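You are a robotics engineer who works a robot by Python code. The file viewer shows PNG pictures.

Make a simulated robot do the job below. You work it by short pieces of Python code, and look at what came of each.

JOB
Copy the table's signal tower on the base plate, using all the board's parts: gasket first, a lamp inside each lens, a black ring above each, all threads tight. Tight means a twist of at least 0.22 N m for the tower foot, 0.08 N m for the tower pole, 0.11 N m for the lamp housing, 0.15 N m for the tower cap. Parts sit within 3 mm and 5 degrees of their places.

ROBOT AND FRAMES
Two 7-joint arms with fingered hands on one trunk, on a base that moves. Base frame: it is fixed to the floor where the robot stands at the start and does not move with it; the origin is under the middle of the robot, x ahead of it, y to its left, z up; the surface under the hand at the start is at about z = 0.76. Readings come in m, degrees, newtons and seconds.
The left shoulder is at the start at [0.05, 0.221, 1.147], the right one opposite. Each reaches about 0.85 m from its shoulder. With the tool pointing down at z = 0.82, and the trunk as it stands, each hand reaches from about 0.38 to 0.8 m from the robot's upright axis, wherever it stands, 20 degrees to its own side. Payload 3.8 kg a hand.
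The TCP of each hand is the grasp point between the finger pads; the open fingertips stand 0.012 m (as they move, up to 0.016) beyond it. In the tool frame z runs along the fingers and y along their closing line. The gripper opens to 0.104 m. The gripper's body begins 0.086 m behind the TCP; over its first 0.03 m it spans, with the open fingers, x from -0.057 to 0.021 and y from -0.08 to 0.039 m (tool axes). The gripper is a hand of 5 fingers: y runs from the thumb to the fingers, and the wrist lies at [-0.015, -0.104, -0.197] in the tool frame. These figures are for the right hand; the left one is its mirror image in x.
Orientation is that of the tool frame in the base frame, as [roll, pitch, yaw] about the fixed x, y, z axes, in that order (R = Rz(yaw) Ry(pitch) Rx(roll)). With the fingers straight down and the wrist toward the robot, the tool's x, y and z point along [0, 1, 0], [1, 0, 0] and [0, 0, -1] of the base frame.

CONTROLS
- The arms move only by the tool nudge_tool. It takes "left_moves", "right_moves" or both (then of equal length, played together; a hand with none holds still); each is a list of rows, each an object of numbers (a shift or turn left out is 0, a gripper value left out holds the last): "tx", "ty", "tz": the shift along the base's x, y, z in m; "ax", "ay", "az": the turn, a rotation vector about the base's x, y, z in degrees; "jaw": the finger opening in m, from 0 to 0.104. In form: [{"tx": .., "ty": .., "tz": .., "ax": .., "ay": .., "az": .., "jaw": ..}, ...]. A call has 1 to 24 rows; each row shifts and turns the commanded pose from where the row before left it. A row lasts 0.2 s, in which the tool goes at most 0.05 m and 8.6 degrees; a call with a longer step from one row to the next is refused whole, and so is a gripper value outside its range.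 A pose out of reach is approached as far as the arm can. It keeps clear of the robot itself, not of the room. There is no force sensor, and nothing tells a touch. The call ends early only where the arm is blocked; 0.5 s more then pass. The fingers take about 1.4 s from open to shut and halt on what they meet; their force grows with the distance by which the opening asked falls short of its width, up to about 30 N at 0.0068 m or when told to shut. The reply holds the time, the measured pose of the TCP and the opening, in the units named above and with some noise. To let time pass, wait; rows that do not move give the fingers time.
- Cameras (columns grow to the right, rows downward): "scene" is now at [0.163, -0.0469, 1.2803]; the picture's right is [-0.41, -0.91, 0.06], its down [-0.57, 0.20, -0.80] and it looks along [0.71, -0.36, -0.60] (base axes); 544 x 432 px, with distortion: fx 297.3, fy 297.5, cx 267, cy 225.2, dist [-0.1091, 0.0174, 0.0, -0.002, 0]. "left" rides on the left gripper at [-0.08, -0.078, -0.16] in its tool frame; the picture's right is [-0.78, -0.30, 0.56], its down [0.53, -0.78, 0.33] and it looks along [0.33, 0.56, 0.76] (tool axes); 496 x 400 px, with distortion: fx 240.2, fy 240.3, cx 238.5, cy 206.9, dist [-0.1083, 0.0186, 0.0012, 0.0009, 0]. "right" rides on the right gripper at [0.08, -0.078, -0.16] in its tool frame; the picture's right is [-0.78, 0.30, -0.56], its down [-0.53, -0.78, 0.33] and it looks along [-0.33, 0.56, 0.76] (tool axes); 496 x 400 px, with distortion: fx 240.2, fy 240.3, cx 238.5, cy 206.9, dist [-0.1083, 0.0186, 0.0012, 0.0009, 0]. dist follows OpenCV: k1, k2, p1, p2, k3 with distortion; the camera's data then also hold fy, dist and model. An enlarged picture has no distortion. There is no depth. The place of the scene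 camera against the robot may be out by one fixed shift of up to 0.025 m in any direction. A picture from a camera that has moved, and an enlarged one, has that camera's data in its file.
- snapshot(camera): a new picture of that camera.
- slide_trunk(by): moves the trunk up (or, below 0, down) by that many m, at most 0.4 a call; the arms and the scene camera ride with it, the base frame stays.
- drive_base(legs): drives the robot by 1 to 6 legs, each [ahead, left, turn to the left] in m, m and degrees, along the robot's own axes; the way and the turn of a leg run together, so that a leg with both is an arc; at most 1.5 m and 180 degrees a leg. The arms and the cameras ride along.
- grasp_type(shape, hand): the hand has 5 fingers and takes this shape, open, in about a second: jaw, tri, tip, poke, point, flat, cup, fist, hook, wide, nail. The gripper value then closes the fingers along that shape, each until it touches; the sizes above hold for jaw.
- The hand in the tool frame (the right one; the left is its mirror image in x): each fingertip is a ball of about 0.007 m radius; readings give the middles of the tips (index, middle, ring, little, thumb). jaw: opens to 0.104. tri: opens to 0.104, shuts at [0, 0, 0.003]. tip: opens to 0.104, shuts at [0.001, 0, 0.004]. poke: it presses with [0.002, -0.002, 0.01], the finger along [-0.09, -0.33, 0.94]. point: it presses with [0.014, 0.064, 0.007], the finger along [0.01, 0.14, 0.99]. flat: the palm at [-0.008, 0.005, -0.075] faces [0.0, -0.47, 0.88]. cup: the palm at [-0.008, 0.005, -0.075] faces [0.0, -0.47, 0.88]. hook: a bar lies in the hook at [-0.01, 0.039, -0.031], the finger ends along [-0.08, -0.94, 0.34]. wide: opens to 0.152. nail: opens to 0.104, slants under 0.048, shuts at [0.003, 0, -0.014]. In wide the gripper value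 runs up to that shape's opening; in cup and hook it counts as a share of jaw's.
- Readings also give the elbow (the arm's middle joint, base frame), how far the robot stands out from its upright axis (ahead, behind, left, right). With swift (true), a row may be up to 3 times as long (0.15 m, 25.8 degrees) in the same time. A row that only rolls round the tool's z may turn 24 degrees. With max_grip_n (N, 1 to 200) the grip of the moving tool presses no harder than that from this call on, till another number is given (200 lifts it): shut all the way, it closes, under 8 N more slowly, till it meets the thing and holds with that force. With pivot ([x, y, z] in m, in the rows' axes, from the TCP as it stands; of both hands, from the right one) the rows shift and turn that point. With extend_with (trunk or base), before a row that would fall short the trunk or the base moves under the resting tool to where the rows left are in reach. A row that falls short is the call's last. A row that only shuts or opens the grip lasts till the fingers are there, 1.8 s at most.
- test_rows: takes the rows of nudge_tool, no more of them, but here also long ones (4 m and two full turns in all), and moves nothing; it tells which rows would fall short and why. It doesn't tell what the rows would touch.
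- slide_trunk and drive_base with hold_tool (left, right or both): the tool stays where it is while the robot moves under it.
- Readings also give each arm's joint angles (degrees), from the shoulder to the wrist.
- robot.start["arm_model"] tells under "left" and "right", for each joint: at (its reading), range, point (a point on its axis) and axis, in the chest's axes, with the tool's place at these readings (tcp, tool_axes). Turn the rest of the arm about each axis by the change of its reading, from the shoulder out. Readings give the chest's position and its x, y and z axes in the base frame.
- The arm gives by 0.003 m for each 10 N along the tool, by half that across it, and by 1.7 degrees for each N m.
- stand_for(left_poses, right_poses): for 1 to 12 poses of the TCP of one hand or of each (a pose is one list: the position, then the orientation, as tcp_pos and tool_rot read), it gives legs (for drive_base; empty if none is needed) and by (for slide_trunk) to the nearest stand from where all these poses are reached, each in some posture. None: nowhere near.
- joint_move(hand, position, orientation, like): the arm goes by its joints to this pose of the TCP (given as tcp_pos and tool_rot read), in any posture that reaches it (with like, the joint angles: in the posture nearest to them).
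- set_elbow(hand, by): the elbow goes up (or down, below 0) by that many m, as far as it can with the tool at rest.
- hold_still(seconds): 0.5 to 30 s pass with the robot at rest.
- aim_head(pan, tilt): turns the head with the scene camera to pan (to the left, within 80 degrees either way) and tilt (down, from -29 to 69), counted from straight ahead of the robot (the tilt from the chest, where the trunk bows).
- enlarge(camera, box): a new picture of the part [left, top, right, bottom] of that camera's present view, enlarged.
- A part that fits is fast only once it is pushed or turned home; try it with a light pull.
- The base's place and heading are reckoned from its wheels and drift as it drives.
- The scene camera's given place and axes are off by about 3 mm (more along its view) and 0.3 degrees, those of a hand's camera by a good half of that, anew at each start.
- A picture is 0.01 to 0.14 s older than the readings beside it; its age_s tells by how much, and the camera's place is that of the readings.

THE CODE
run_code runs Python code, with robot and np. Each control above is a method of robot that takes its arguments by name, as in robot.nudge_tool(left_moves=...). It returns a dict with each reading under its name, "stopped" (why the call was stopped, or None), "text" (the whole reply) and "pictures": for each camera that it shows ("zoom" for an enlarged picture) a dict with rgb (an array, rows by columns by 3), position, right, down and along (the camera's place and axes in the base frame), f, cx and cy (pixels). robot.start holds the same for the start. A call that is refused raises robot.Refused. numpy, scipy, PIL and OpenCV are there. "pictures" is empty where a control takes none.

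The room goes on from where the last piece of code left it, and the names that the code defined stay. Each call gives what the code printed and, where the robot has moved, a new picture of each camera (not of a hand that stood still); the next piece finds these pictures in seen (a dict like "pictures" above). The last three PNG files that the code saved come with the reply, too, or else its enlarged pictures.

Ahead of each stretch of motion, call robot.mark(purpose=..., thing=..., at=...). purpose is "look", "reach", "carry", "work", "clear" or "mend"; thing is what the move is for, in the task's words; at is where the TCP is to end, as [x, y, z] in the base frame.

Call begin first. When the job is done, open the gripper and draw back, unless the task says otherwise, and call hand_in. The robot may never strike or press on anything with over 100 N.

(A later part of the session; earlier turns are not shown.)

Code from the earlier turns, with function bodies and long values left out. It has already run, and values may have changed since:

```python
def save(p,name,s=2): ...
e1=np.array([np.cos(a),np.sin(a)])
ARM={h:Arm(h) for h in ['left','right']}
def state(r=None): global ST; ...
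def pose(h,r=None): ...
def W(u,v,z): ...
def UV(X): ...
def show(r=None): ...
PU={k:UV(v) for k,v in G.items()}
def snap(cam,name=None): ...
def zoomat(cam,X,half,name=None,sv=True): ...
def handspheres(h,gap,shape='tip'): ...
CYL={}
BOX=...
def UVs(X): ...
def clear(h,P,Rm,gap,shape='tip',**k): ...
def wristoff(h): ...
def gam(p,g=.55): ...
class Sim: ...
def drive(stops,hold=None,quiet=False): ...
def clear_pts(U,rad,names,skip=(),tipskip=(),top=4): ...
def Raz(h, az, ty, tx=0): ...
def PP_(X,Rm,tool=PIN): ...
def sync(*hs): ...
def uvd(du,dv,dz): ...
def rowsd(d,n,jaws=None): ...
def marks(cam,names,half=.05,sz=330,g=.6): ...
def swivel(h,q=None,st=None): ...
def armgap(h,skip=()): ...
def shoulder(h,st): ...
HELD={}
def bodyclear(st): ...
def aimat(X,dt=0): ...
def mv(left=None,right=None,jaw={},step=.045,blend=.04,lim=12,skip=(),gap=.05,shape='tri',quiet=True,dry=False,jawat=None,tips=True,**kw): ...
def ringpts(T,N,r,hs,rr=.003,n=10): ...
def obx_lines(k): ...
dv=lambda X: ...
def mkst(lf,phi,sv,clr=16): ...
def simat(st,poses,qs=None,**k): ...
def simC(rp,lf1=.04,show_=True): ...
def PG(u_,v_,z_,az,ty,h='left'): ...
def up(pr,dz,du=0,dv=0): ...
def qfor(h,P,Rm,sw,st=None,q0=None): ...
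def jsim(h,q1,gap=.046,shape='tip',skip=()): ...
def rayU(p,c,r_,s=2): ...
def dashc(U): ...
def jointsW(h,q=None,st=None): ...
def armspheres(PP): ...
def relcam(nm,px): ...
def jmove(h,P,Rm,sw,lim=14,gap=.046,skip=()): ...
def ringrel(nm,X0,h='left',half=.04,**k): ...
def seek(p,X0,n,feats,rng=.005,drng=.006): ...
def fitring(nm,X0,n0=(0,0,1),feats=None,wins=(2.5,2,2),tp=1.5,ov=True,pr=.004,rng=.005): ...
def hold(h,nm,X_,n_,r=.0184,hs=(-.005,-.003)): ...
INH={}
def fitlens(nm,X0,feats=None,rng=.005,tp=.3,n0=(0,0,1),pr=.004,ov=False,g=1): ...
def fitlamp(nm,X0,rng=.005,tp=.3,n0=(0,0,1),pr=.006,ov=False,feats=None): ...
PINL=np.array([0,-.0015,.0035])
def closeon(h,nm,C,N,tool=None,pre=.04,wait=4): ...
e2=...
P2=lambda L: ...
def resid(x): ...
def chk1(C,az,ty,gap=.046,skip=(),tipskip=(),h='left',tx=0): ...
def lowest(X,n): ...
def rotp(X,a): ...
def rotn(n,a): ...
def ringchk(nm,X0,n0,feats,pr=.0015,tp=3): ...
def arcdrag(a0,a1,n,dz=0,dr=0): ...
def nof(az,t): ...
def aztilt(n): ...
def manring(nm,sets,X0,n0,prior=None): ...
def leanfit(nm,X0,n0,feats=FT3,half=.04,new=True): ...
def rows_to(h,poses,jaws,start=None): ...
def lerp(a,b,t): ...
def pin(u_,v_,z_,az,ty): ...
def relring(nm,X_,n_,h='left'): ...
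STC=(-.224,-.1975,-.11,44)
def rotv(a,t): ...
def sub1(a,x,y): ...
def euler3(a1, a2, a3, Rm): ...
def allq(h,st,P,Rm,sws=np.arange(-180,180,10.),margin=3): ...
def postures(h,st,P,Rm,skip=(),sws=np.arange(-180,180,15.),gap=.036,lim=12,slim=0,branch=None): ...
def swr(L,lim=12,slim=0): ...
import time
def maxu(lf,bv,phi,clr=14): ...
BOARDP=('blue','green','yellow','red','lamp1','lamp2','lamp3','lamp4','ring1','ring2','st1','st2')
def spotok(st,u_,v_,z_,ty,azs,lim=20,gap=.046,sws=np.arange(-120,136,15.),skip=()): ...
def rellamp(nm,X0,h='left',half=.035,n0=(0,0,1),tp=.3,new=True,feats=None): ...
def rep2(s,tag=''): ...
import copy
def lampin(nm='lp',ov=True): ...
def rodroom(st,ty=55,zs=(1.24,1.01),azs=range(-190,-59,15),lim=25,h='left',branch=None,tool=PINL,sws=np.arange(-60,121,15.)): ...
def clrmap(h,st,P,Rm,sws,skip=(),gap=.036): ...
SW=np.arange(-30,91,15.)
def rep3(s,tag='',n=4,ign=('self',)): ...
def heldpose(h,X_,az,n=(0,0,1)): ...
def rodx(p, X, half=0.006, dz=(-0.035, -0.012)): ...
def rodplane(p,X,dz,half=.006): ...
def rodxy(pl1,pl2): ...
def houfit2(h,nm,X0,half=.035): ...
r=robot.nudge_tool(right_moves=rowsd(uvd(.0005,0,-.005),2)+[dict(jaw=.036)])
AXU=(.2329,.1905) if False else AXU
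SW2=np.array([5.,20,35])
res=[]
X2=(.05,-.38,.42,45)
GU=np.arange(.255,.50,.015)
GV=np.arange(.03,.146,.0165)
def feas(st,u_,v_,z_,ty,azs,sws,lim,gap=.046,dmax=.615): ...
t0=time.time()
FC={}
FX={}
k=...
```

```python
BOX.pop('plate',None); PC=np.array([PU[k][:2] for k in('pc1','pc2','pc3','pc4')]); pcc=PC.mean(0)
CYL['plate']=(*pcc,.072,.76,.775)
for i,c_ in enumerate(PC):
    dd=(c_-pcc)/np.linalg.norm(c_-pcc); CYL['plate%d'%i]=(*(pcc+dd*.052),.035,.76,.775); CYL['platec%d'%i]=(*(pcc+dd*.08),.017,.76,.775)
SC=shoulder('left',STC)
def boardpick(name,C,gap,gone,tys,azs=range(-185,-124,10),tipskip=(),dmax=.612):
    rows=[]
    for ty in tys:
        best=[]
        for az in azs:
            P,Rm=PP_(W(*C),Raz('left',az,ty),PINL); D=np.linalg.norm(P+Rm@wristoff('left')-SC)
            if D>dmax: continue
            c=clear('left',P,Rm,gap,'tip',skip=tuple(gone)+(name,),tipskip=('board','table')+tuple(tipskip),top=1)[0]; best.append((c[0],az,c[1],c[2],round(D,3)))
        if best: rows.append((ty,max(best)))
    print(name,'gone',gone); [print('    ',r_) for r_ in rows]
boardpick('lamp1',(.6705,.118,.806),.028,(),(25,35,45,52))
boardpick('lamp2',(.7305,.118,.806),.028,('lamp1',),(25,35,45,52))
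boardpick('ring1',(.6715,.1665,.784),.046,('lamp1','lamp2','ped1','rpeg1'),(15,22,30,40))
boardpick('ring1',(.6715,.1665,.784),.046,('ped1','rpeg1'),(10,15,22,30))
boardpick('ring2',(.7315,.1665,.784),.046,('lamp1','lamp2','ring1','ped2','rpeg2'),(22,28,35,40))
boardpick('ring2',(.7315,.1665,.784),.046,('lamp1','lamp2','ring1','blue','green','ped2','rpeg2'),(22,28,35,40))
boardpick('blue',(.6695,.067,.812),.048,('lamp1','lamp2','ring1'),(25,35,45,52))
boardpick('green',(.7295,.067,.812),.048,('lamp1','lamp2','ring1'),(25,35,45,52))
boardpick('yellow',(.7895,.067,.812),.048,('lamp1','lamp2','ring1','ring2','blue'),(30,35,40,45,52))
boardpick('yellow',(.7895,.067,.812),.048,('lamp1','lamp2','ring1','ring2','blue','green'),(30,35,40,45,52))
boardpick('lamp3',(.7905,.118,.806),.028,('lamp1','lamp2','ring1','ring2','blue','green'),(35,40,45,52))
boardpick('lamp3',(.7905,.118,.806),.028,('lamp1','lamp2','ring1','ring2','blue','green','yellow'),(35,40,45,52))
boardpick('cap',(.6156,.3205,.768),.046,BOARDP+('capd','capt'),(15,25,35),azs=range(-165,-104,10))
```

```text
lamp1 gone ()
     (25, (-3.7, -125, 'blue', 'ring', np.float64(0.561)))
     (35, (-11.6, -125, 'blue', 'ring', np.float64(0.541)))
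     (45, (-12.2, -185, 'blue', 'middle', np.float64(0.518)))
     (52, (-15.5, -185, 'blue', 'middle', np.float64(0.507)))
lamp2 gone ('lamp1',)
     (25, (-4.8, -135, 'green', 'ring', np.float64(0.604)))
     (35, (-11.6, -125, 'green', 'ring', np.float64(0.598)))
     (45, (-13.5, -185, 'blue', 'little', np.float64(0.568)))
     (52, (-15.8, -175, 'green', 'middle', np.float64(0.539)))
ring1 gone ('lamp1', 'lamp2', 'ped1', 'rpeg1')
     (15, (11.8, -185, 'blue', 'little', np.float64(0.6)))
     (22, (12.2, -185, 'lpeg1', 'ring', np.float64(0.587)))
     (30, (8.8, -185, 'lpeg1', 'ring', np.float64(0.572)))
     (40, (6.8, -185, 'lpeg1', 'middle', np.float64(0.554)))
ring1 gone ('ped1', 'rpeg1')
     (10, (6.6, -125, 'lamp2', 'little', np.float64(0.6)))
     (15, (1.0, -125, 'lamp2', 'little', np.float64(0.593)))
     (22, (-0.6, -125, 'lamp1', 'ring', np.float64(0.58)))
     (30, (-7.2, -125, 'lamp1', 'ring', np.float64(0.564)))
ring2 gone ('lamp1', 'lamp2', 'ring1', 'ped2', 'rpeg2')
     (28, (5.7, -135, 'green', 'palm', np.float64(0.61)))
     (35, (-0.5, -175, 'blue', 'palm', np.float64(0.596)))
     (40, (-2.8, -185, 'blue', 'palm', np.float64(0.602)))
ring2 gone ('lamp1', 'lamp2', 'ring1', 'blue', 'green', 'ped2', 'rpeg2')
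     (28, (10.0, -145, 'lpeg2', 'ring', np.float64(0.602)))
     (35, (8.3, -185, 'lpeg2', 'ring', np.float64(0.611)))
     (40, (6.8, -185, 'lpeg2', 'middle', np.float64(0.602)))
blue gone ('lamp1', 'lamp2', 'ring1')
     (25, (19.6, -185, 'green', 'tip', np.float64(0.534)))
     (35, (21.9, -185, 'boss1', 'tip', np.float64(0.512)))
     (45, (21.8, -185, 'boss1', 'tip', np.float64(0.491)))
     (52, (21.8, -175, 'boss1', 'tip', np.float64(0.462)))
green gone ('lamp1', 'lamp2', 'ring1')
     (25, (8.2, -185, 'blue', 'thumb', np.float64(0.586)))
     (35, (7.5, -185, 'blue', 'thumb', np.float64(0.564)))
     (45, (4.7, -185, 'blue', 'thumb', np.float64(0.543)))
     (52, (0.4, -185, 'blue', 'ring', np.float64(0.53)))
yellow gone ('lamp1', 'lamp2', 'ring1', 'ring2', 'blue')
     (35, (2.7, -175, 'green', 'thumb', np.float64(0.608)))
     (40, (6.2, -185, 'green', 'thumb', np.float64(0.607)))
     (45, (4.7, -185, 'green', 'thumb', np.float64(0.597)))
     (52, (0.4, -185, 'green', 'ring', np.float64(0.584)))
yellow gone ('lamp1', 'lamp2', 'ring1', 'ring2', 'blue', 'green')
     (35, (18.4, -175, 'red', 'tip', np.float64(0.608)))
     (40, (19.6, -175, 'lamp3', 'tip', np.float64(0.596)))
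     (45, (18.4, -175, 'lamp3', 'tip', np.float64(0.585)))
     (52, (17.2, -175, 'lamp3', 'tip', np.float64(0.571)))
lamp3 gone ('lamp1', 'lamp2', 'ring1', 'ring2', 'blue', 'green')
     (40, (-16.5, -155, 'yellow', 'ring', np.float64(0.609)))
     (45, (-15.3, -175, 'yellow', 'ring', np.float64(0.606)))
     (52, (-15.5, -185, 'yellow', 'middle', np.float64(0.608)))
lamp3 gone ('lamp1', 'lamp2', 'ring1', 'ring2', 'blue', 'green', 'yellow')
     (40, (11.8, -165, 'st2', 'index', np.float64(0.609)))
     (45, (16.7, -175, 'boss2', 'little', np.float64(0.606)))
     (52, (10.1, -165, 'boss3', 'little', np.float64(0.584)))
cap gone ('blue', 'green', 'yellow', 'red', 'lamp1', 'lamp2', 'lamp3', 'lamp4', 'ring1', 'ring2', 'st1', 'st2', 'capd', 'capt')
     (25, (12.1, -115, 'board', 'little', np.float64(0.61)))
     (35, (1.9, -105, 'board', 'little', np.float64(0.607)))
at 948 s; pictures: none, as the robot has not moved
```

```python
GU=np.arange(.24,.496,.015); GV=np.arange(.035,.146,.0155); t0=time.time(); FC={}; FX={}; FCR={}
for i,u_ in enumerate(GU):
    for j,v_ in enumerate(GV):
        if clear_pts(np.array([[u_,v_,.77]]),np.array([.012]),['x'],skip=('table',),top=1)[0][0]<0: continue
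        FC[i,j]=feas(STC,u_,v_,.80,50,range(-150,-49,10),np.array([15.,30]),10)
        FX[i,j]=feas(X2,u_,v_,.80,52,range(-200,-119,10),np.array([10.,35]),25)
        FCR[i,j]=feas(STC,u_,v_,.80,66,range(-150,-49,10),np.array([15.,30]),10)
print(time.time()-t0)
HS={}
def hs(az,ty,gap):
    k=(az,ty,gap)
    if k not in HS:
        Pn,rad,names=handspheres('left',gap,'tip'); Rm=Raz('left',az,ty); X=(Pn-PINL)@Rm.T; HS[k]=(np.c_[X[:,:2]@e1,X[:,:2]@e2,X[:,2]],rad)
    return HS[k]
IT={'B':(.0184,.8095,.800),'G':(.0184,.8145,.800),'Y':(.0184,.8145,.800),'R':(.0184,.823,.800),'a':(.0085,.8036,.793),'b':(.0085,.8036,.793),'c':(.0085,.8036,.793)}
def opclear(n,pos,present,azs,ty):
    best=(-99,None)
    if not present: return (99,azs[len(azs)//2]) if azs else best
    O_=np.array([[*pos[m],IT[m][0],IT[m][1]] for m in present])
    for az in azs:
        X,rad=hs(az,ty,.048 if n.isupper() else .028); U=X+[*pos[n],IT[n][2]]
        dr=np.hypot(U[:,None,0]-O_[:,0],U[:,None,1]-O_[:,1])-O_[:,2]; dz_=U[:,None,2]-O_[:,3]
        d=(np.hypot(np.maximum(dr,0),np.maximum(dz_,0))+np.minimum(np.maximum(dr,dz_),0)-rad[:,None]).min()*1000
        if d>best[0]: best=(d,az)
    return best
def cell(p): return int(round((p[0]-GU[0])/.015)),int(round((p[1]-GV[0])/.0155))
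def evalL(pos,setord,pickord,verbose=False):
    m=[]
    for n in pos:
        c=clear_pts(np.array([[*pos[n],.77]]),np.array([IT[n][0]]),['x'],skip=('table',),top=1)[0][0] if verbose else 99
        if verbose: print(n,np.round(pos[n],3),'static',c)
    for i,n in enumerate(setord):
        b=opclear(n,pos,setord[:i],(FCR if n=='R' else FC).get(cell(pos[n]),[]),66 if n=='R' else 50); m.append(b[0])
        if verbose: print('set',n,round(b[0],1),b[1])
    for i,n in enumerate(pickord):
        b=opclear(n,pos,pickord[i+1:],FX.get(cell(pos[n]),[]),52); m.append(b[0])
        if verbose: print('pick',n,round(b[0],1),b[1])
    m=np.array(m); return -4*np.log(np.exp(-m/4).sum())
import itertools
rng=np.random.default_rng(0); out=[]
pos0={'B':(.34,.125),'c':(.40,.125),'G':(.46,.125),'a':(.255,.04),'Y':(.315,.04),'b':(.385,.04),'R':(.455,.04)}
t0=time.time(); print(evalL(pos0,'BcGaYbR','YaBbRcG',True))
```

```text
29.5280122756958
B [0.34  0.125] static 30.7
c [0.4   0.125] static 36.5
G [0.46  0.125] static 26.6
a [0.255 0.04 ] static 43.1
Y [0.315 0.04 ] static 55.3
b [0.385 0.04 ] static 120.9
R [0.455 0.04 ] static 111.6
set B 99 -90
set c 21.3 -80
set G 22.3 -90
set a 51.3 -70
set Y 32.0 -70
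set b 28.2 -90
set R 24.3 -110
pick Y 11.8 -180
pick a 95.0 -170
pick B 23.9 -160
pick b 43.4 -200
pick R 41.7 -170
pick c 22.2 -170
pick G 99 -160
10.566017496529597
at 948 s; pictures: none, as the robot has not moved
```

```python
CYL.pop('built',None); sync('right','left')
X2=(.05,-.365,.42,42); print(bodyclear(X2),UV(shoulder('left',X2)),UV(shoulder('right',X2)))
for az in (-155,-145,-135): print(az,np.min([clrmap('left',X2,*PP_(W(*AXU,z),Raz('left',az,50)),SW) for z in (1.24,1.12,1.01)],0).round(0))
P_,R_=pose('right')
for (x,y,z,ty) in [(.33,-.20,.70,23),(.30,-.20,.66,10),(.36,-.22,.75,23),(.34,-.16,.68,15)]:
    s=Sim(held=HELD,gap=.036,shape='tip'); ph=s.st[3]
    wr=[(P_+uvd(-.05,.010,.008),R_),PP_(W(.08,.17,1.0),Raz('right',-170,23)),PP_(W(-.06,.24,.88),Raz('right',-185,23)),(s.B(x,y,z),Raz('right',ph+180-15,ty))]
    wl=[(s.B(.27,.38,.90),Raz('left',ph+180+35,50))]
    s.arms('r',right=wr,left=wl); rep3(s,'arms%s'%((x,y,z),),3)
    s.drive('d',*X2[1:]); rep3(s,'  drive',3); s.trunk('t',.05); rep3(s,'  trunk',3); print('   ',UV(s.pose('left')[0]),UV(s.pose('right')[0]))
```

```text
(64.4, 'cab', 'base') [-0.1898  0.2801  1.1996] [-0.4857  0.6087  1.1996]
-155 [-99. -99. -99.  95.  90.  42.   9. -99. -99.]
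-145 [-99. -99. -99. 105.  83.  37.   7. -99. -99.]
-135 [-99. -99. -99.  79.  77.  33.   3.  14. -99.]
arms(0.33, -0.2, 0.7) err 0.0002 [(-14.8, 'wall', 'l', 'elbow'), (5.4, 'housing', 'r', 'tip'), (15.8, 'rod', 'r', 'tip')] self {'l': 60.2, 'r': 64.7} sw 102.7 85.4
  drive err 0.0000 [(-27.0, 'screen', 'l', 'fore'), (-14.8, 'model', 'l', 'tip'), (3.5, 'turn', 'l', 'tip')] self {'l': 224.1, 'r': 114.7} sw 102.7 85.4
  trunk err 0.0001 [(-44.6, 'table', 'l', 'held'), (-14.8, 'model', 'l', 'tip'), (3.5, 'turn', 'l', 'tip')] self {'l': 215.9, 'r': 115.0} sw 105.5 85.4
    [0.0899 0.3182 0.7502] [-0.2536  0.7894  0.5501]
arms(0.3, -0.2, 0.66) err 0.0002 [(-14.8, 'wall', 'l', 'elbow'), (5.4, 'housing', 'r', 'tip'), (15.8, 'rod', 'r', 'tip')] self {'l': 59.2, 'r': 61.7} sw 102.7 88.6
  drive err 0.0000 [(-27.0, 'screen', 'l', 'fore'), (-14.8, 'model', 'l', 'tip'), (3.5, 'turn', 'l', 'tip')] self {'l': 224.1, 'r': 111.6} sw 102.7 88.6
  trunk err 0.0001 [(-44.6, 'table', 'l', 'held'), (-14.8, 'model', 'l', 'tip'), (3.5, 'turn', 'l', 'tip')] self {'l': 215.9, 'r': 112.1} sw 105.5 88.1
    [0.0899 0.3182 0.7501] [-0.2759  0.7694  0.5101]
arms(0.36, -0.22, 0.75) err 0.0002 [(-14.8, 'wall', 'l', 'elbow'), (4.9, 'housing', 'r', 'tip'), (15.2, 'rod', 'r', 'tip')] self {'l': 60.2, 'r': 68.3} sw 102.7 89.6
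  drive err 0.0000 [(-27.0, 'screen', 'l', 'fore'), (-14.8, 'model', 'l', 'tip'), (3.5, 'turn', 'l', 'tip')] self {'l': 224.1, 'r': 129.1} sw 102.7 89.6
  trunk err 0.0001 [(-44.6, 'table', 'l', 'held'), (-14.8, 'model', 'l', 'tip'), (3.5, 'turn', 'l', 'tip')] self {'l': 215.9, 'r': 129.3} sw 105.5 90.2
    [0.0899 0.3182 0.7502] [-0.2447  0.8244  0.6001]
arms(0.34, -0.16, 0.68) err 0.0002 [(-14.8, 'wall', 'l', 'elbow'), (5.4, 'housing', 'r', 'tip'), (15.8, 'rod', 'r', 'tip')] self {'l': 60.2, 'r': 67.1} sw 102.7 76.5
  drive err 0.0000 [(-27.0, 'screen', 'l', 'fore'), (-14.8, 'model', 'l', 'tip'), (3.5, 'turn', 'l', 'tip')] self {'l': 224.1, 'r': 99.5} sw 102.7 76.5
  trunk err 0.0001 [(-44.6, 'table', 'l', 'held'), (-14.8, 'model', 'l', 'tip'), (3.5, 'turn', 'l', 'tip')] self {'l': 215.9, 'r': 100.2} sw 105.5 74.4
    [0.0899 0.3182 0.7502] [-0.2194  0.7664  0.5301]
at 948 s; pictures: none, as the robot has not moved
```

```python
s=Sim(); ph=s.st[3]; P_,R_=pose('right')
wr=[(P_+uvd(-.05,.010,.010),R_),PP_(W(.08,.17,1.0),Raz('right',-170,23)),PP_(W(-.07,.235,.88),Raz('right',-185,23)),(s.B(.31,-.2,.70),Raz('right',ph+180-10,20))]
robot.mark(purpose='clear',thing='brass disc',at=wr[-1][0].tolist())
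s=mv(right=wr,gap=.036,shape='tip',dry=True); rep3(s,n=6)
r=mv(right=wr,gap=.036,shape='tip',lim=3); show(); lampin()
s=Sim(held=HELD,gap=.02,shape='tip'); s.drive('d',*X2[1:],hold=('left',)); rep3(s,'drive'); s.trunk('t',.05,hold=('left',)); rep3(s,'trunk')
```

```text
rows 15 clear [(5.3, 'housing', 'r', 'tip'), (15.0, 'rod', 'r', 'tip'), (20.3, 'pole', 'r', 'tip')] err 0.0000 
 err 0.0000 [(5.3, 'housing', 'r', 'tip'), (15.0, 'rod', 'r', 'tip'), (20.3, 'pole', 'r', 'tip'), (49.2, 'model', 'r', 'palm'), (60.6, 'table', 'r', 'index'), (86.8, 'table', 'l', 'held')] self {'l': 50.6, 'r': 51.0} sw 19.1 83.6
rows 15 clear [(5.3, 'housing', 'r', 'tip'), (15.0, 'rod', 'r', 'tip'), (20.3, 'pole', 'r', 'tip')] err 0.0000 
   right [-0.1064  0.3415  0.7   ] q [12.9, 44.1, -80.5, 82.6, -33.4, -43.1, 143.1] swivel (84.7, 0.182) [(220.7, 'table', 'wr'), (232.5, 'model', 'wr')]
left uvz [ 0.0822 -0.014   0.8851] rot [-179.7, 49.1, 103.6] gap 0.0125 q [-17.6, 18.4, -19.2, 104.3, -36.8, -37.3, 121.5] elbow [-0.3797 -0.213   1.0823]
right uvz [-0.1064  0.3415  0.7   ] rot [179.9, -19.9, 21.4] gap 0.0361 q [12.9, 44.1, -80.5, 82.6, -33.4, -43.1, 143.1] elbow [-0.3781  0.5033  1.1319]
t 951.9 base uv [-0.3813  0.096 ] hd -40.7 chest [0.1031, 0.3414, 1.3552] pitch 0.2 trunk [-0.426, 0.031] out [0.459, 0.393, 0.373, 0.474] stopped None
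axisfit [ 0.085  -0.01    0.8945] tilt(u,v) deg [1.5 1. ] n 130 mad px 0.13
top in tool [-9.9 -1.2 -4.4] axis [-0.774  0.002 -0.634] | nominal pinch: up -12.7 side -0.2 along -0.3 | tips up [-12.1 -12.1] side [ 0.2 -0.6] gap 0.0125 t 951.9
drive err 0.0001 [(53.8, 'screen', 'l', 'shoulder'), (63.0, 'cab', '', 'base'), (79.0, 'table', 'r', 'index'), (87.4, 'table', 'l', 'held')] self {'l': 68.9, 'r': 101.1} sw 87.2 84.7
trunk err 0.0185 [(64.1, 'bench', 'r', 'elbow'), (64.4, 'cab', '', 'base'), (81.1, 'table', 'l', 'held'), (98.8, 'screen', 'l', 'fore')] self {'l': 58.2, 'r': 101.4} sw 86.7 84.2
at 952 s; pictures: scene, right, ov.png
```

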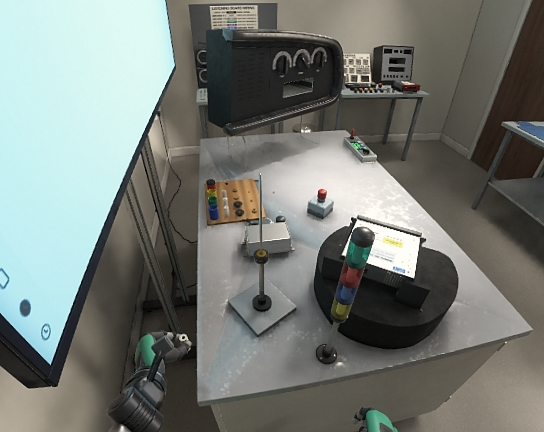

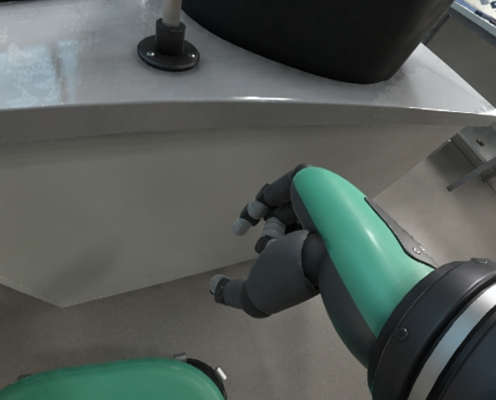

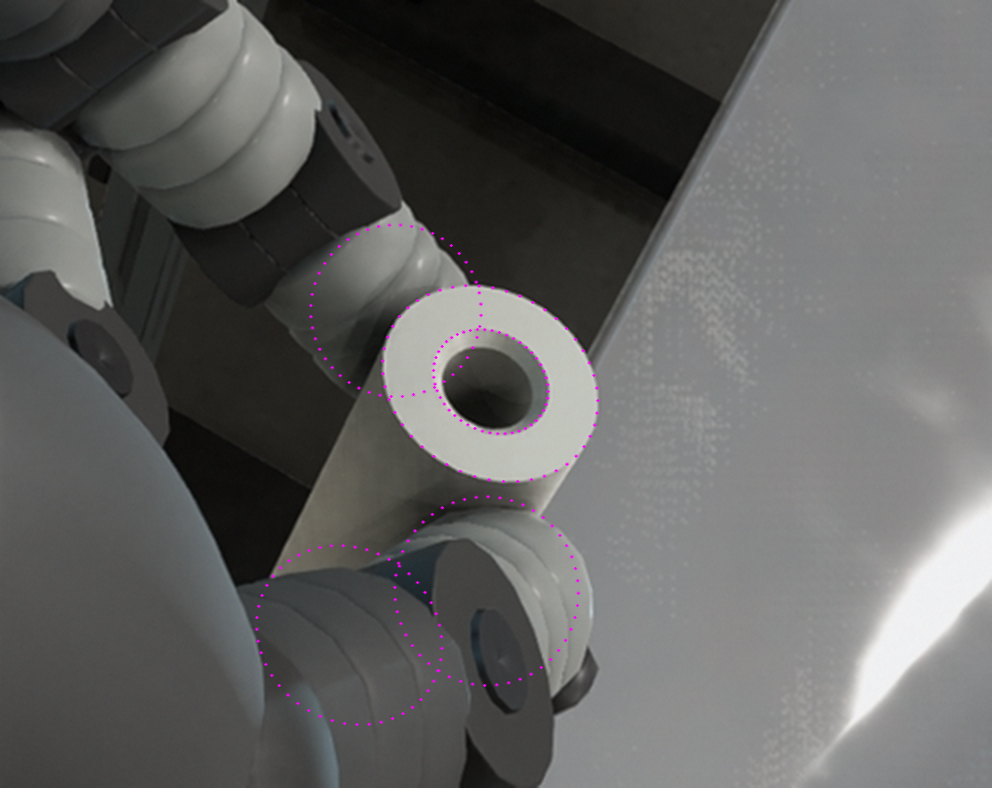

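```python
HELD['left']=ringpts(*INH['left'],.0085,(-.003,-.02,-.041))
def up_path(s,az=-148):
    s.skip=('rod',); s.arms('u',left=[pin(.13,.12,1.08,-165,50),pin(.20,.17,1.245,az,50)]); rep3(s,'    up',2); print('       q',s.q['left'].round(0))
    s.arms('u',left=[pin(*AXU,1.235,az,50),pin(*AXU,1.01,az,50)]); rep3(s,'    down',2); s.skip=()
for pre in [None,pin(.10,.06,.90,-185,50),pin(.12,.10,.92,-195,50),pin(.14,.12,.95,-180,50),pin(.14,.10,.93,-160,50)]:
    s=Sim(held=HELD,gap=.02,shape='tip')
    if pre: s.arms('p',left=[pre]); rep3(s,'pre',2)
    s.drive('d',*X2[1:],hold=('left',)); rep3(s,'  drive',2); s.trunk('t',.05,hold=('left',)); rep3(s,'  trunk',2); up_path(s)
```

```text
drive err 0.0001 [(53.8, 'screen', 'l', 'shoulder'), (63.0, 'cab', '', 'base')] self {'l': 68.9, 'r': 101.1} sw 87.2 84.7
  trunk err 0.0185 [(64.1, 'bench', 'r', 'elbow'), (64.4, 'cab', '', 'base')] self {'l': 58.2, 'r': 101.4} sw 86.7 84.2
    up err 0.1651 [(18.3, 'screen', 'l', 'wr'), (64.1, 'bench', 'r', 'elbow')] self {'l': 42.2, 'r': 102.7} sw 71.4 84.2
       q [-66.  20.  90. 120. -34.  34. 172.]
    down err 0.1567 [(-10.5, 'housing', 'l', 'held'), (-1.0, 'pole', 'l', 'held')] self {'l': 141.4, 'r': 102.7} sw 83.5 84.2
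pre err 0.0000 [(73.3, 'table', 'r', 'index'), (91.9, 'table', 'l', 'held')] self {'l': -18.9, 'r': 101.1} sw 0.4 84.7
  drive err 0.0001 [(53.8, 'screen', 'l', 'shoulder'), (63.0, 'cab', '', 'base')] self {'l': -1.4, 'r': 101.1} sw 92.1 84.7
  trunk err 0.0002 [(64.1, 'bench', 'r', 'elbow'), (64.4, 'cab', '', 'base')] self {'l': 39.6, 'r': 101.4} sw 79.0 84.2
    up err 0.0012 [(25.3, 'screen', 'l', 'elbow'), (64.1, 'bench', 'r', 'elbow')] self {'l': 40.0, 'r': 102.7} sw 58.0 84.2
       q [-66.  40. 117. 122.  96. -71.  66.]
    down err 0.0000 [(2.6, 'housing', 'l', 'held'), (12.6, 'pole', 'l', 'held')] self {'l': 160.0, 'r': 102.7} sw 72.1 84.2
pre err 0.0002 [(73.3, 'table', 'r', 'index'), (87.6, 'screen', 'l', 'elbow')] self {'l': -16.4, 'r': 101.1} sw 15.4 84.7
  drive err 0.0001 [(0.9, 'screen', 'l', 'elbow'), (63.0, 'cab', '', 'base')] self {'l': 23.1, 'r': 101.1} sw 89.2 84.7
  trunk err 0.0068 [(64.1, 'bench', 'r', 'elbow'), (64.4, 'cab', '', 'base')] self {'l': 55.8, 'r': 101.4} sw 74.1 84.2
    up err 0.0162 [(25.3, 'screen', 'l', 'elbow'), (64.1, 'bench', 'r', 'elbow')] self {'l': 51.7, 'r': 102.7} sw 58.0 84.2
       q [-66.  40. 117. 122.  96. -71.  66.]
    down err 0.0000 [(2.6, 'housing', 'l', 'held'), (12.6, 'pole', 'l', 'held')] self {'l': 160.0, 'r': 102.7} sw 72.1 84.2
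pre err 0.0001 [(73.3, 'table', 'r', 'index'), (87.8, 'screen', 'l', 'fore')] self {'l': -7.6, 'r': 101.1} sw 10.0 84.7
  drive err 0.0002 [(36.4, 'screen', 'l', 'fore'), (63.0, 'cab', '', 'base')] self {'l': 22.4, 'r': 101.1} sw 83.1 84.7
  trunk err 0.0001 [(64.1, 'bench', 'r', 'elbow'), (64.4, 'cab', '', 'base')] self {'l': 63.2, 'r': 101.4} sw 74.4 84.2
    up err 0.0079 [(25.3, 'screen', 'l', 'elbow'), (64.1, 'bench', 'r', 'elbow')] self {'l': 63.2, 'r': 102.7} sw 58.0 84.2
       q [-66.  40. 117. 122.  96. -71.  66.]
    down err 0.0000 [(2.6, 'housing', 'l', 'held'), (12.6, 'pole', 'l', 'held')] self {'l': 160.0, 'r': 102.7} sw 72.1 84.2
pre err 0.0000 [(73.3, 'table', 'r', 'index'), (78.5, 'screen', 'l', 'fore')] self {'l': 42.6, 'r': 101.1} sw 16.3 84.7
  drive err 0.0024 [(34.9, 'screen', 'l', 'fore'), (63.0, 'cab', '', 'base')] self {'l': 62.2, 'r': 101.1} sw 91.6 84.7
  trunk err 0.0461 [(64.1, 'bench', 'r', 'elbow'), (64.4, 'cab', '', 'base')] self {'l': 74.6, 'r': 101.4} sw 83.8 84.2
    up err 0.1651 [(18.3, 'screen', 'l', 'wr'), (64.1, 'bench', 'r', 'elbow')] self {'l': 44.9, 'r': 102.7} sw 71.4 84.2
       q [-66.  20.  90. 120. -34.  34. 172.]
    down err 0.1567 [(-10.5, 'housing', 'l', 'held'), (-1.0, 'pole', 'l', 'held')] self {'l': 141.4, 'r': 102.7} sw 83.5 84.2
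at 952 s; pictures: none, as the robot has not moved
```

```python
def jmargin(h,q): A_=ARM[h]; m=np.minimum(q-A_.rng[:,0],A_.rng[:,1]-q); m[3]=A_.rng[3,1]-q[3]; return m
class Sim2(Sim):
    def check(s):
        Sim.check(s); m=jmargin('left',s.q['left']); i=m.argmin(); s.jm=min(getattr(s,'jm',(999,0)),(round(m[i]),i+1)); sw=swivel('left',s.q['left'],s.st)[0]; s.swr=(min(getattr(s,'swr',(999,-999))[0],sw),max(getattr(s,'swr',(999,-999))[1],sw))
def start_at(st,P,Rm,sw,h='left',**k):
    s=Sim2(**k); s.st=list(st); L=[x for x in allq(h,st,P,Rm,np.array([float(sw)])) if x[1][5]<0]
    if not L: return None
    s.q[h]=min(L,key=lambda x:abs(x[1][2]))[1]; return s
def cycle(st,spots,azr,sw0=25,ty=52):
    s=start_at(st,*pin(*AXU,1.24,azr,ty),sw0,gap=.04,shape='tip',skip=('rod','housing','pole'))
    if s is None: return None
    for (u_,v_,az),zl in spots:
        s.skip=('rod','housing','pole'); s.arms('down',left=[pin(*AXU,zl,azr,ty)]); lean=np.radians(azr+38)
        s.arms('back',left=[pin(AXU[0]+.05*np.cos(lean),AXU[1]+.05*np.sin(lean),zl+.005,azr,ty)]); s.skip=()
        s.arms('go',left=[pin(.24,.08,zl-.05,-160,ty),pin(u_,v_,.87,az,ty),pin(u_,v_,.80,az,ty)])
        s.arms('up',left=[pin(u_,v_,.87,az,ty),pin(.26,.09,1.08,-160,ty),pin(.225,.14,1.245,azr,ty)]); s.skip=('rod','housing','pole'); s.arms('over',left=[pin(*AXU,1.24,azr,ty)])
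    L=sorted((v[0],k[0],v[1],v[2]) for k,v in s.worst.items() if k[1]=='l' and k[0] not in('self','table') and not k[0].startswith('plate')); return s.err,s.jm,s.swr,s.worst[('self','l')][0],L[:2]
spots=[((.32,.04,-175),1.01),((.34,.125,-160),1.07),((.46,.125,-165),1.17)]
t0=time.time()
for st in [(.05,-.33,.42,20),(.05,-.34,.38,20),(.05,-.33,.40,10),(.05,-.35,.42,30),(.05,-.34,.34,20),(.1,-.31,.40,20),(.1,-.30,.36,15)]:
    for azr in (-165,-150):
        print(st,bodyclear(st)[0],azr,cycle(st,spots,azr))
print(time.time()-t0)
```

```text
(0.05, -0.33, 0.42, 20) 69.8 -165 (np.float64(0.00011394989181862198), (3, np.int64(4)), (20.5, 53.4), 95.6, [(-6.2, 'screen', 'elbow', 'over'), (19.7, 'box', 'tip', 'go')])
(0.05, -0.33, 0.42, 20) 69.8 -150 (np.float64(0.0001266292930031206), (13, np.int64(4)), (12.3, 30.4), 80.8, [(19.7, 'box', 'tip', 'go'), (36.0, 'housing', 'cam', 'go')])
(0.05, -0.34, 0.38, 20) 79.8 -165 (np.float64(0.00016273181977031454), (2, np.int64(4)), (22.7, 65.0), 100.2, [(-60.8, 'screen', 'elbow', 'over'), (19.7, 'box', 'tip', 'go')])
(0.05, -0.34, 0.38, 20) 79.8 -150 (np.float64(0.000199335992594224), (12, np.int64(4)), (12.9, 33.3), 74.6, [(19.7, 'box', 'tip', 'go'), (36.0, 'housing', 'cam', 'go')])
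(0.05, -0.33, 0.4, 10) 51.9 -165 (np.float64(0.00015853323741340123), (7, np.int64(4)), (25.0, 92.0), 114.2, [(-42.1, 'screen', 'elbow', 'over'), (19.7, 'box', 'tip', 'go')])
(0.05, -0.33, 0.4, 10) 51.9 -150 (np.float64(0.00019548927578880176), (17, np.int64(6)), (16.2, 32.5), 90.8, [(19.7, 'box', 'tip', 'go'), (36.0, 'housing', 'cam', 'go')])
(0.05, -0.35, 0.42, 30) 73.9 -165 (np.float64(0.00019221665637971237), (4, np.int64(4)), (20.2, 44.6), 74.0, [(19.7, 'box', 'tip', 'go'), (35.6, 'screen', 'elbow', 'over')])
(0.05, -0.35, 0.42, 30) 73.9 -150 (np.float64(0.00011460519930991203), (13, np.int64(4)), (14.0, 28.8), 85.8, [(19.7, 'box', 'tip', 'go'), (36.0, 'housing', 'cam', 'go')])
(0.05, -0.34, 0.34, 20) 79.8 -165 (np.float64(0.0013850071051146986), (0, np.int64(4)), (24.7, 78.8), 96.9, [(-99.9, 'screen', 'elbow', 'over'), (19.7, 'box', 'tip', 'go')])
(0.05, -0.34, 0.34, 20) 79.8 -150 (np.float64(0.00019988788628375458), (9, np.int64(4)), (14.2, 36.9), 66.7, [(19.7, 'box', 'tip', 'go'), (19.7, 'screen', 'fore', 'up')])
(0.1, -0.31, 0.4, 20) 49.8 -165 (np.float64(0.00016858177674424139), (0, np.int64(4)), (23.5, 64.0), 78.2, [(-64.1, 'screen', 'elbow', 'over'), (19.6, 'box', 'tip', 'go')])
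(0.1, -0.31, 0.4, 20) 49.8 -150 (np.float64(0.0001409078892544498), (10, np.int64(4)), (13.2, 35.6), 67.0, [(19.7, 'box', 'tip', 'go'), (35.9, 'screen', 'elbow', 'over')])
(0.1, -0.3, 0.36, 15) 49.6 -165 (np.float64(0.006184359202209357), (0, np.int64(4)), (25.2, 80.9), 99.7, [(-82.3, 'screen', 'elbow', 'over'), (19.7, 'box', 'tip', 'go')])
(0.1, -0.3, 0.36, 15) 49.6 -150 (np.float64(0.00019895886053495528), (8, np.int64(4)), (13.7, 37.3), 60.0, [(16.5, 'screen', 'elbow', 'over'), (19.7, 'box', 'tip', 'go')])
39.949527978897095
at 952 s; pictures: none, as the robot has not moved
```

```python
X2=(.05,-.335,.42,22); print(bodyclear(X2),UV(shoulder('left',X2)))
def up_path(s,az=-150):
    s.skip=('rod','housing','pole'); s.arms('u',left=[pin(.17,.11,1.08,-155,50),pin(.21,.15,1.245,az,50)]); rep3(s,'    up',2); print('       q',s.q['left'].round(0))
    s.arms('u',left=[pin(*AXU,1.235,az,50),pin(*AXU,1.01,az,50)]); rep3(s,'    down',2); s.skip=()
s=Sim(held=HELD,gap=.02,shape='tip'); s.drive('d',*X2[1:],hold=('left',)); rep3(s,'hold drive',2); s.trunk('t',.05,hold=('left',)); rep3(s,'  trunk',2); up_path(s)
for (x,y,da) in [(.36,.44,0),(.36,.44,-15),(.36,.44,15),(.33,.42,-5)]:
    s=Sim(held=HELD,gap=.02,shape='tip'); s.arms('p',left=[(s.B(x,y,.89),Raz('left',s.st[3]+180+da,50))]); rep3(s,'pre%s'%((x,y,da),),2)
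    s.drive('d',*X2[1:]); rep3(s,'  drive',2); s.trunk('t',.05,hold=('left',)); rep3(s,'  trunk',2); print('   ',UV(s.pose('left')[0])); up_path(s)
```

```text
(71.5, 'cab', 'base') [-0.2182  0.2286  1.1996]
hold drive err 0.0000 [(71.0, 'table', 'r', 'index'), (71.5, 'cab', '', 'base')] self {'l': 70.6, 'r': 101.1} sw 89.2 84.7
  trunk err 0.0305 [(71.5, 'cab', '', 'base'), (77.9, 'table', 'l', 'held')] self {'l': 125.6, 'r': 101.4} sw 88.3 84.2
    up err 0.1648 [(1.0, 'screen', 'l', 'wr'), (71.5, 'cab', '', 'base')] self {'l': 126.8, 'r': 102.7} sw 77.8 84.2
       q [-66.  50.  79. 118. -29.  22. 172.]
    down err 0.1568 [(2.3, 'screen', 'l', 'fore'), (71.5, 'cab', '', 'base')] self {'l': 239.3, 'r': 102.7} sw 92.4 84.2
pre(0.36, 0.44, 0) err 0.0000 [(20.8, 'wall', 'l', 'elbow'), (71.6, 'screen', 'l', 'cam')] self {'l': 63.5, 'r': 101.1} sw 78.8 84.7
  drive err 0.0000 [(48.9, 'wall', 'l', 'elbow'), (52.0, 'screen', 'l', 'fore')] self {'l': 190.5, 'r': 101.1} sw 78.8 84.7
  trunk err 0.0002 [(60.1, 'pole', 'l', 'tip'), (67.9, 'screen', 'l', 'fore')] self {'l': 200.2, 'r': 101.4} sw 88.1 84.2
    [0.1636 0.147  0.8899]
    up err 0.0001 [(-5.9, 'screen', 'l', 'elbow'), (71.5, 'cab', '', 'base')] self {'l': 196.9, 'r': 102.7} sw 65.1 84.2
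       q [-63.  66. 105. 121.  90. -67.  75.]
    down err 0.0000 [(-24.3, 'screen', 'l', 'elbow'), (71.5, 'cab', '', 'base')] self {'l': 260.4, 'r': 102.7} sw 84.6 84.2
pre(0.36, 0.44, -15) err 0.0000 [(59.2, 'wall', 'l', 'palm'), (71.2, 'screen', 'l', 'cam')] self {'l': 59.4, 'r': 101.1} sw 62.6 84.7
  drive err 0.0000 [(63.7, 'pole', 'l', 'held'), (70.0, 'screen', 'l', 'cam')] self {'l': 148.1, 'r': 101.1} sw 62.6 84.7
  trunk err 0.0000 [(63.7, 'pole', 'l', 'held'), (71.5, 'cab', '', 'base')] self {'l': 158.2, 'r': 101.4} sw 79.7 84.2
    [0.1636 0.1469 0.89  ]
    up err 0.0001 [(-5.8, 'screen', 'l', 'elbow'), (71.5, 'cab', '', 'base')] self {'l': 194.9, 'r': 102.7} sw 65.2 84.2
       q [-63.  66. 105. 121.  90. -66.  75.]
    down err 0.0001 [(-24.2, 'screen', 'l', 'elbow'), (71.5, 'cab', '', 'base')] self {'l': 260.4, 'r': 102.7} sw 84.6 84.2
pre(0.36, 0.44, 15) err 0.0000 [(-8.3, 'wall', 'l', 'elbow'), (72.0, 'screen', 'l', 'cam')] self {'l': 67.5, 'r': 101.1} sw 90.8 84.7
  drive err 0.0000 [(17.0, 'screen', 'l', 'fore'), (20.4, 'wall', 'l', 'elbow')] self {'l': 224.1, 'r': 101.1} sw 90.8 84.7
  trunk err 0.0235 [(29.4, 'screen', 'l', 'fore'), (55.7, 'pole', 'l', 'tip')] self {'l': 228.3, 'r': 101.4} sw 94.4 84.2
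    [0.1657 0.143  0.8805]
    up err 0.1648 [(1.0, 'screen', 'l', 'wr'), (71.5, 'cab', '', 'base')] self {'l': 187.8, 'r': 102.7} sw 77.8 84.2
       q [-66.  50.  79. 118. -29.  22. 172.]
    down err 0.1568 [(2.3, 'screen', 'l', 'fore'), (71.5, 'cab', '', 'base')] self {'l': 239.3, 'r': 102.7} sw 92.4 84.2
pre(0.33, 0.42, -5) err 0.0000 [(47.2, 'wall', 'l', 'elbow'), (71.2, 'screen', 'l', 'cam')] self {'l': 60.4, 'r': 101.1} sw 73.8 84.7
  drive err 0.0000 [(70.0, 'screen', 'l', 'cam'), (71.0, 'table', 'r', 'index')] self {'l': 158.5, 'r': 101.1} sw 73.8 84.7
  trunk err 0.0001 [(71.5, 'cab', '', 'base'), (81.7, 'platec3', 'l', 'held')] self {'l': 168.9, 'r': 101.4} sw 82.8 84.2
    [0.1283 0.1542 0.89  ]
    up err 0.0002 [(-6.0, 'screen', 'l', 'elbow'), (71.5, 'cab', '', 'base')] self {'l': 174.7, 'r': 102.7} sw 65.1 84.2
       q [-63.  66. 105. 121.  90. -67.  75.]
    down err 0.0000 [(-24.3, 'screen', 'l', 'elbow'), (71.5, 'cab', '', 'base')] self {'l': 260.4, 'r': 102.7} sw 84.6 84.2
at 952 s; pictures: none, as the robot has not moved
```

```python
XH=(.2,*X2[1:])
for az in (-155,-145,-135): print(az,[clrmap('left',XH,*pin(*AXU,z,az,50),SW).round(0).tolist() for z in (1.24,1.12,1.01)])
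def jpath(s,h,q1,n=21):
    q0=s.q[h].copy(); out=[]
    for t in np.linspace(0,1,n): s.q[h]=q0+(q1-q0)*t; s.check(); P,Rm=s.pose(h); out.append(np.r_[UV(P),np.degrees(np.arccos((Rm@INH[h][1])[2])) if h in INH else 0])
    return np.array(out)
for X1h in [(-.381,.096,9.2)]:
  s=Sim(held=HELD,gap=.02,shape='tip'); s.drive('d',*X2[1:],hold=('left',)); rep3(s,'hold drive',3); print(s.q['left'].round(0))
  for tgt in [pin(.19,.15,1.25,-148,50),pin(.16,.12,1.15,-150,50)]:
    s2=copy.deepcopy(s); q1=[x[1] for x in allq('left',XH,*tgt,np.array([15.])) if x[1][5]<0][0]; print(q1.round(0)); o_=jpath(s2,'left',q1); print(o_[::4].round(3)); rep3(s2,'joint',3)
    s2.skip=('rod','housing','pole'); s2.arms('u',left=[pin(*AXU,1.24,-148,50),pin(*AXU,1.01,-148,50)]); rep3(s2,'    down',3)
```

```text
-155 [[50.0, 79.0, 113.0, 130.0, 68.0, 22.0, 6.0, 8.0, 10.0], [12.0, 6.0, 54.0, 105.0, 128.0, 80.0, 48.0, 26.0, 5.0], [-99.0, -18.0, 25.0, 74.0, 117.0, 114.0, 68.0, 31.0, -5.0]]
-145 [[40.0, 89.0, 104.0, 104.0, 58.0, 16.0, 4.0, 7.0, 5.0], [34.0, 31.0, 73.0, 104.0, 104.0, 70.0, 42.0, 21.0, 4.0], [-1.0, 5.0, 44.0, 88.0, 109.0, 103.0, 61.0, 28.0, -5.0]]
-135 [[-99.0, 79.0, 79.0, 79.0, 49.0, 9.0, -6.0, -3.0, -5.0], [60.0, 59.0, 79.0, 79.0, 79.0, 55.0, 28.0, 12.0, -5.0], [28.0, 32.0, 67.0, 84.0, 84.0, 84.0, 47.0, 16.0, -13.0]]
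hold drive err 0.0000 [(71.0, 'table', 'r', 'index'), (71.5, 'cab', '', 'base'), (74.1, 'screen', 'l', 'shoulder')] self {'l': 70.6, 'r': 101.1} sw 89.2 84.7
[-56.  28.  31.  95. -32.   6. 141.]
[  1.  26.  52. 129.  53. -92.  48.]
[[ 0.079 -0.01   0.882  1.69 ]
 [ 0.182 -0.031  0.97   9.603]
 [ 0.234 -0.03   1.043  8.146]
 [ 0.255  0.009  1.108  2.96 ]
 [ 0.243  0.077  1.18   4.745]
 [ 0.19   0.147  1.252  0.698]]
joint err 0.0000 [(16.5, 'screen', 'l', 'palm'), (50.1, 'rod', 'l', 'held'), (71.5, 'cab', '', 'base')] self {'l': 145.4, 'r': 101.1} sw 15.0 84.7
    down err 0.0000 [(71.5, 'cab', '', 'base'), (84.3, 'screen', 'l', 'wrist'), (96.3, 'table', 'r', 'index')] self {'l': 59.2, 'r': 101.1} sw 16.7 84.7
[-10.  10.  58. 129.  54. -81.  33.]
[[ 0.079 -0.01   0.882  1.69 ]
 [ 0.155 -0.041  0.954  9.363]
 [ 0.187 -0.051  1.004  7.818]
 [ 0.198 -0.021  1.042  2.668]
 [ 0.192  0.043  1.09   4.851]
 [ 0.16   0.117  1.152  0.698]]
joint err 0.0000 [(32.1, 'screen', 'l', 'wrist'), (71.5, 'cab', '', 'base'), (86.8, 'rod', 'l', 'tip')] self {'l': 72.7, 'r': 101.1} sw 15.0 84.7
    down err 0.0000 [(56.9, 'screen', 'l', 'wrist'), (71.5, 'cab', '', 'base'), (96.3, 'table', 'r', 'index')] self {'l': 51.8, 'r': 101.1} sw 14.4 84.7
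at 952 s; pictures: none, as the robot has not moved
```

```python
for tgt in [pin(.14,.11,.95,-160,50),pin(.15,.12,1.0,-160,50),pin(.15,.14,.98,-170,50)]:
  for sw in (25.,40.):
    s2=copy.deepcopy(s); q1=[x[1] for x in allq('left',XH,*tgt,np.array([sw])) if x[1][5]<0]
    if not q1: print('none'); continue
    q1=q1[0]; o_=jpath(s2,'left',q1); print(sw,q1.round(0),o_[::5].round(3).tolist()); rep3(s2,'joint',3)
    s2.arms('u',left=[pin(.20,.155,1.25,-148,50)]); rep3(s2,'    up',3)
    s2.skip=('rod','housing','pole'); s2.arms('u',left=[pin(*AXU,1.24,-148,50),pin(*AXU,1.01,-148,50)]); rep3(s2,'    down',3)
```

```text
25.0 [-26.  -3.  47. 113.  55. -44.  17.] [[0.079, -0.01, 0.882, 1.69], [0.114, -0.034, 0.909, 7.986], [0.124, -0.027, 0.911, 8.36], [0.13, 0.026, 0.915, 7.262], [0.14, 0.107, 0.952, 0.698]]
joint err 0.0000 [(71.5, 'cab', '', 'base'), (88.5, 'table', 'l', 'held'), (89.5, 'screen', 'l', 'fore')] self {'l': 1.6, 'r': 101.1} sw 25.0 84.7
    up err 0.0000 [(41.8, 'rod', 'l', 'held'), (70.9, 'screen', 'l', 'wrist'), (71.5, 'cab', '', 'base')] self {'l': 5.6, 'r': 101.1} sw 24.1 84.7
    down err 0.0000 [(71.5, 'cab', '', 'base'), (75.4, 'screen', 'l', 'elbow'), (96.3, 'table', 'r', 'index')] self {'l': 89.9, 'r': 101.1} sw 26.1 84.7
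40.0 [-35.   7.  40. 113.  56. -34.  27.] [[0.079, -0.01, 0.882, 1.69], [0.111, -0.019, 0.906, 6.163], [0.124, -0.007, 0.912, 6.535], [0.132, 0.038, 0.92, 5.209], [0.14, 0.107, 0.952, 0.698]]
joint err 0.0000 [(71.5, 'cab', '', 'base'), (88.5, 'table', 'l', 'held'), (89.5, 'screen', 'l', 'fore')] self {'l': 47.4, 'r': 101.1} sw 40.0 84.7
    up err 0.0000 [(41.8, 'rod', 'l', 'held'), (43.0, 'screen', 'l', 'elbow'), (71.5, 'cab', '', 'base')] self {'l': 50.6, 'r': 101.1} sw 37.8 84.7
    down err 0.0000 [(30.0, 'screen', 'l', 'elbow'), (71.5, 'cab', '', 'base'), (96.3, 'table', 'r', 'index')] self {'l': 143.7, 'r': 101.1} sw 42.5 84.7
25.0 [-26.  -1.  46. 121.  49. -49.  28.] [[0.079, -0.01, 0.882, 1.69], [0.124, -0.025, 0.921, 7.739], [0.14, -0.015, 0.939, 7.086], [0.147, 0.037, 0.957, 5.232], [0.15, 0.117, 1.002, 0.698]]
joint err 0.0000 [(71.5, 'cab', '', 'base'), (82.0, 'housing', 'l', 'held'), (86.1, 'screen', 'l', 'wrist')] self {'l': 13.9, 'r': 101.1} sw 25.0 84.7
    up err 0.0000 [(41.6, 'rod', 'l', 'held'), (71.5, 'cab', '', 'base'), (71.8, 'screen', 'l', 'elbow')] self {'l': 21.2, 'r': 101.1} sw 25.8 84.7
    down err 0.0000 [(68.8, 'screen', 'l', 'elbow'), (71.5, 'cab', '', 'base'), (96.3, 'table', 'r', 'index')] self {'l': 96.2, 'r': 101.1} sw 28.0 84.7
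40.0 [-36.   9.  41. 121.  49. -39.  40.] [[0.079, -0.01, 0.882, 1.69], [0.12, -0.013, 0.919, 6.179], [0.139, 0.002, 0.941, 5.888], [0.148, 0.047, 0.962, 3.633], [0.15, 0.117, 1.002, 0.698]]
joint err 0.0000 [(71.5, 'cab', '', 'base'), (82.0, 'housing', 'l', 'held'), (86.1, 'screen', 'l', 'wrist')] self {'l': 61.8, 'r': 101.1} sw 40.0 84.7
    up err 0.0000 [(39.8, 'screen', 'l', 'elbow'), (41.6, 'rod', 'l', 'held'), (71.5, 'cab', '', 'base')] self {'l': 68.7, 'r': 101.1} sw 40.4 84.7
    down err 0.0000 [(25.1, 'screen', 'l', 'elbow'), (71.5, 'cab', '', 'base'), (96.3, 'table', 'r', 'index')] self {'l': 154.3, 'r': 101.1} sw 45.9 84.7
25.0 [-32.  -2.  36. 123.  27. -37.  51.] [[0.079, -0.01, 0.882, 1.69], [0.114, 0.003, 0.911, 6.051], [0.132, 0.027, 0.931, 6.318], [0.143, 0.072, 0.95, 3.456], [0.149, 0.137, 0.982, 0.698]]
joint err 0.0000 [(69.6, 'housing', 'l', 'tip'), (71.5, 'cab', '', 'base'), (81.7, 'pole', 'l', 'held')] self {'l': 2.0, 'r': 101.1} sw 25.0 84.7
    up err 0.0000 [(40.4, 'rod', 'l', 'held'), (46.6, 'screen', 'l', 'elbow'), (64.5, 'housing', 'l', 'held')] self {'l': 13.1, 'r': 101.1} sw 35.7 84.7
    down err 0.0000 [(35.3, 'screen', 'l', 'elbow'), (71.5, 'cab', '', 'base'), (96.3, 'table', 'r', 'index')] self {'l': 134.9, 'r': 101.1} sw 39.8 84.7
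40.0 [-39.   9.  31. 123.  19. -32.  71.] [[0.079, -0.01, 0.882, 1.69], [0.112, 0.013, 0.91, 4.55], [0.133, 0.041, 0.933, 5.231], [0.145, 0.082, 0.955, 3.027], [0.149, 0.137, 0.982, 0.698]]
joint err 0.0000 [(69.6, 'housing', 'l', 'tip'), (71.5, 'cab', '', 'base'), (81.7, 'pole', 'l', 'held')] self {'l': 58.1, 'r': 101.1} sw 40.0 84.7
    up err 0.0000 [(32.3, 'screen', 'l', 'fore'), (40.4, 'rod', 'l', 'held'), (64.5, 'housing', 'l', 'held')] self {'l': 72.3, 'r': 101.1} sw 55.3 84.7
    down err 0.0000 [(11.0, 'screen', 'l', 'elbow'), (71.5, 'cab', '', 'base'), (96.3, 'table', 'r', 'index')] self {'l': 214.9, 'r': 101.1} sw 66.6 84.7
at 952 s; pictures: none, as the robot has not moved
```

```python
robot.mark(purpose='carry',thing='lamp',at=W(*AXU,1.007).tolist())
drive([X2[1:]],hold='left'); show(); print(swivel('left'),armgap('left'),armgap('right'))
aimat(W(.27,.15,1.04)); snap('scene','s2'); marks('scene',['tcorner','rodtip','model','boss','blue','estop'],half=.08)
```

```text
stance [ 0.2   -0.33   0.412 22.276] t 958.8 None
left uvz [ 0.0859 -0.0145  0.884 ] rot [-179.7, 48.6, 103.4] gap 0.0125 q [-56.9, 28.8, 30.1, 95.1, -24.2, 5.3, 134.1] elbow [-0.3597 -0.0018  1.1986]
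right uvz [-0.1222  0.7169  0.7002] rot [180.0, -20.0, 8.1] gap 0.0361 q [13.0, 44.2, -80.5, 82.9, -33.3, -43.2, 143.0] elbow [-0.4217  0.8095  1.1329]
t 958.8 base uv [-0.3296  0.4116] hd -53.9 chest [-0.0199, 0.047, 1.3567] pitch 0.2 trunk [-0.426, 0.031] out [0.353, 0.334, 0.624, 0.475] stopped None
(90.6, 0.208) [(81.0, 'screen', 'fore'), (218.8, 'table', 'wr')] [(228.8, 'table', 'wr'), (272.1, 'turn', 'wr')]
pan 47 tilt 39
at 960 s; pictures: scene, right, left, s2.png, a.png
```

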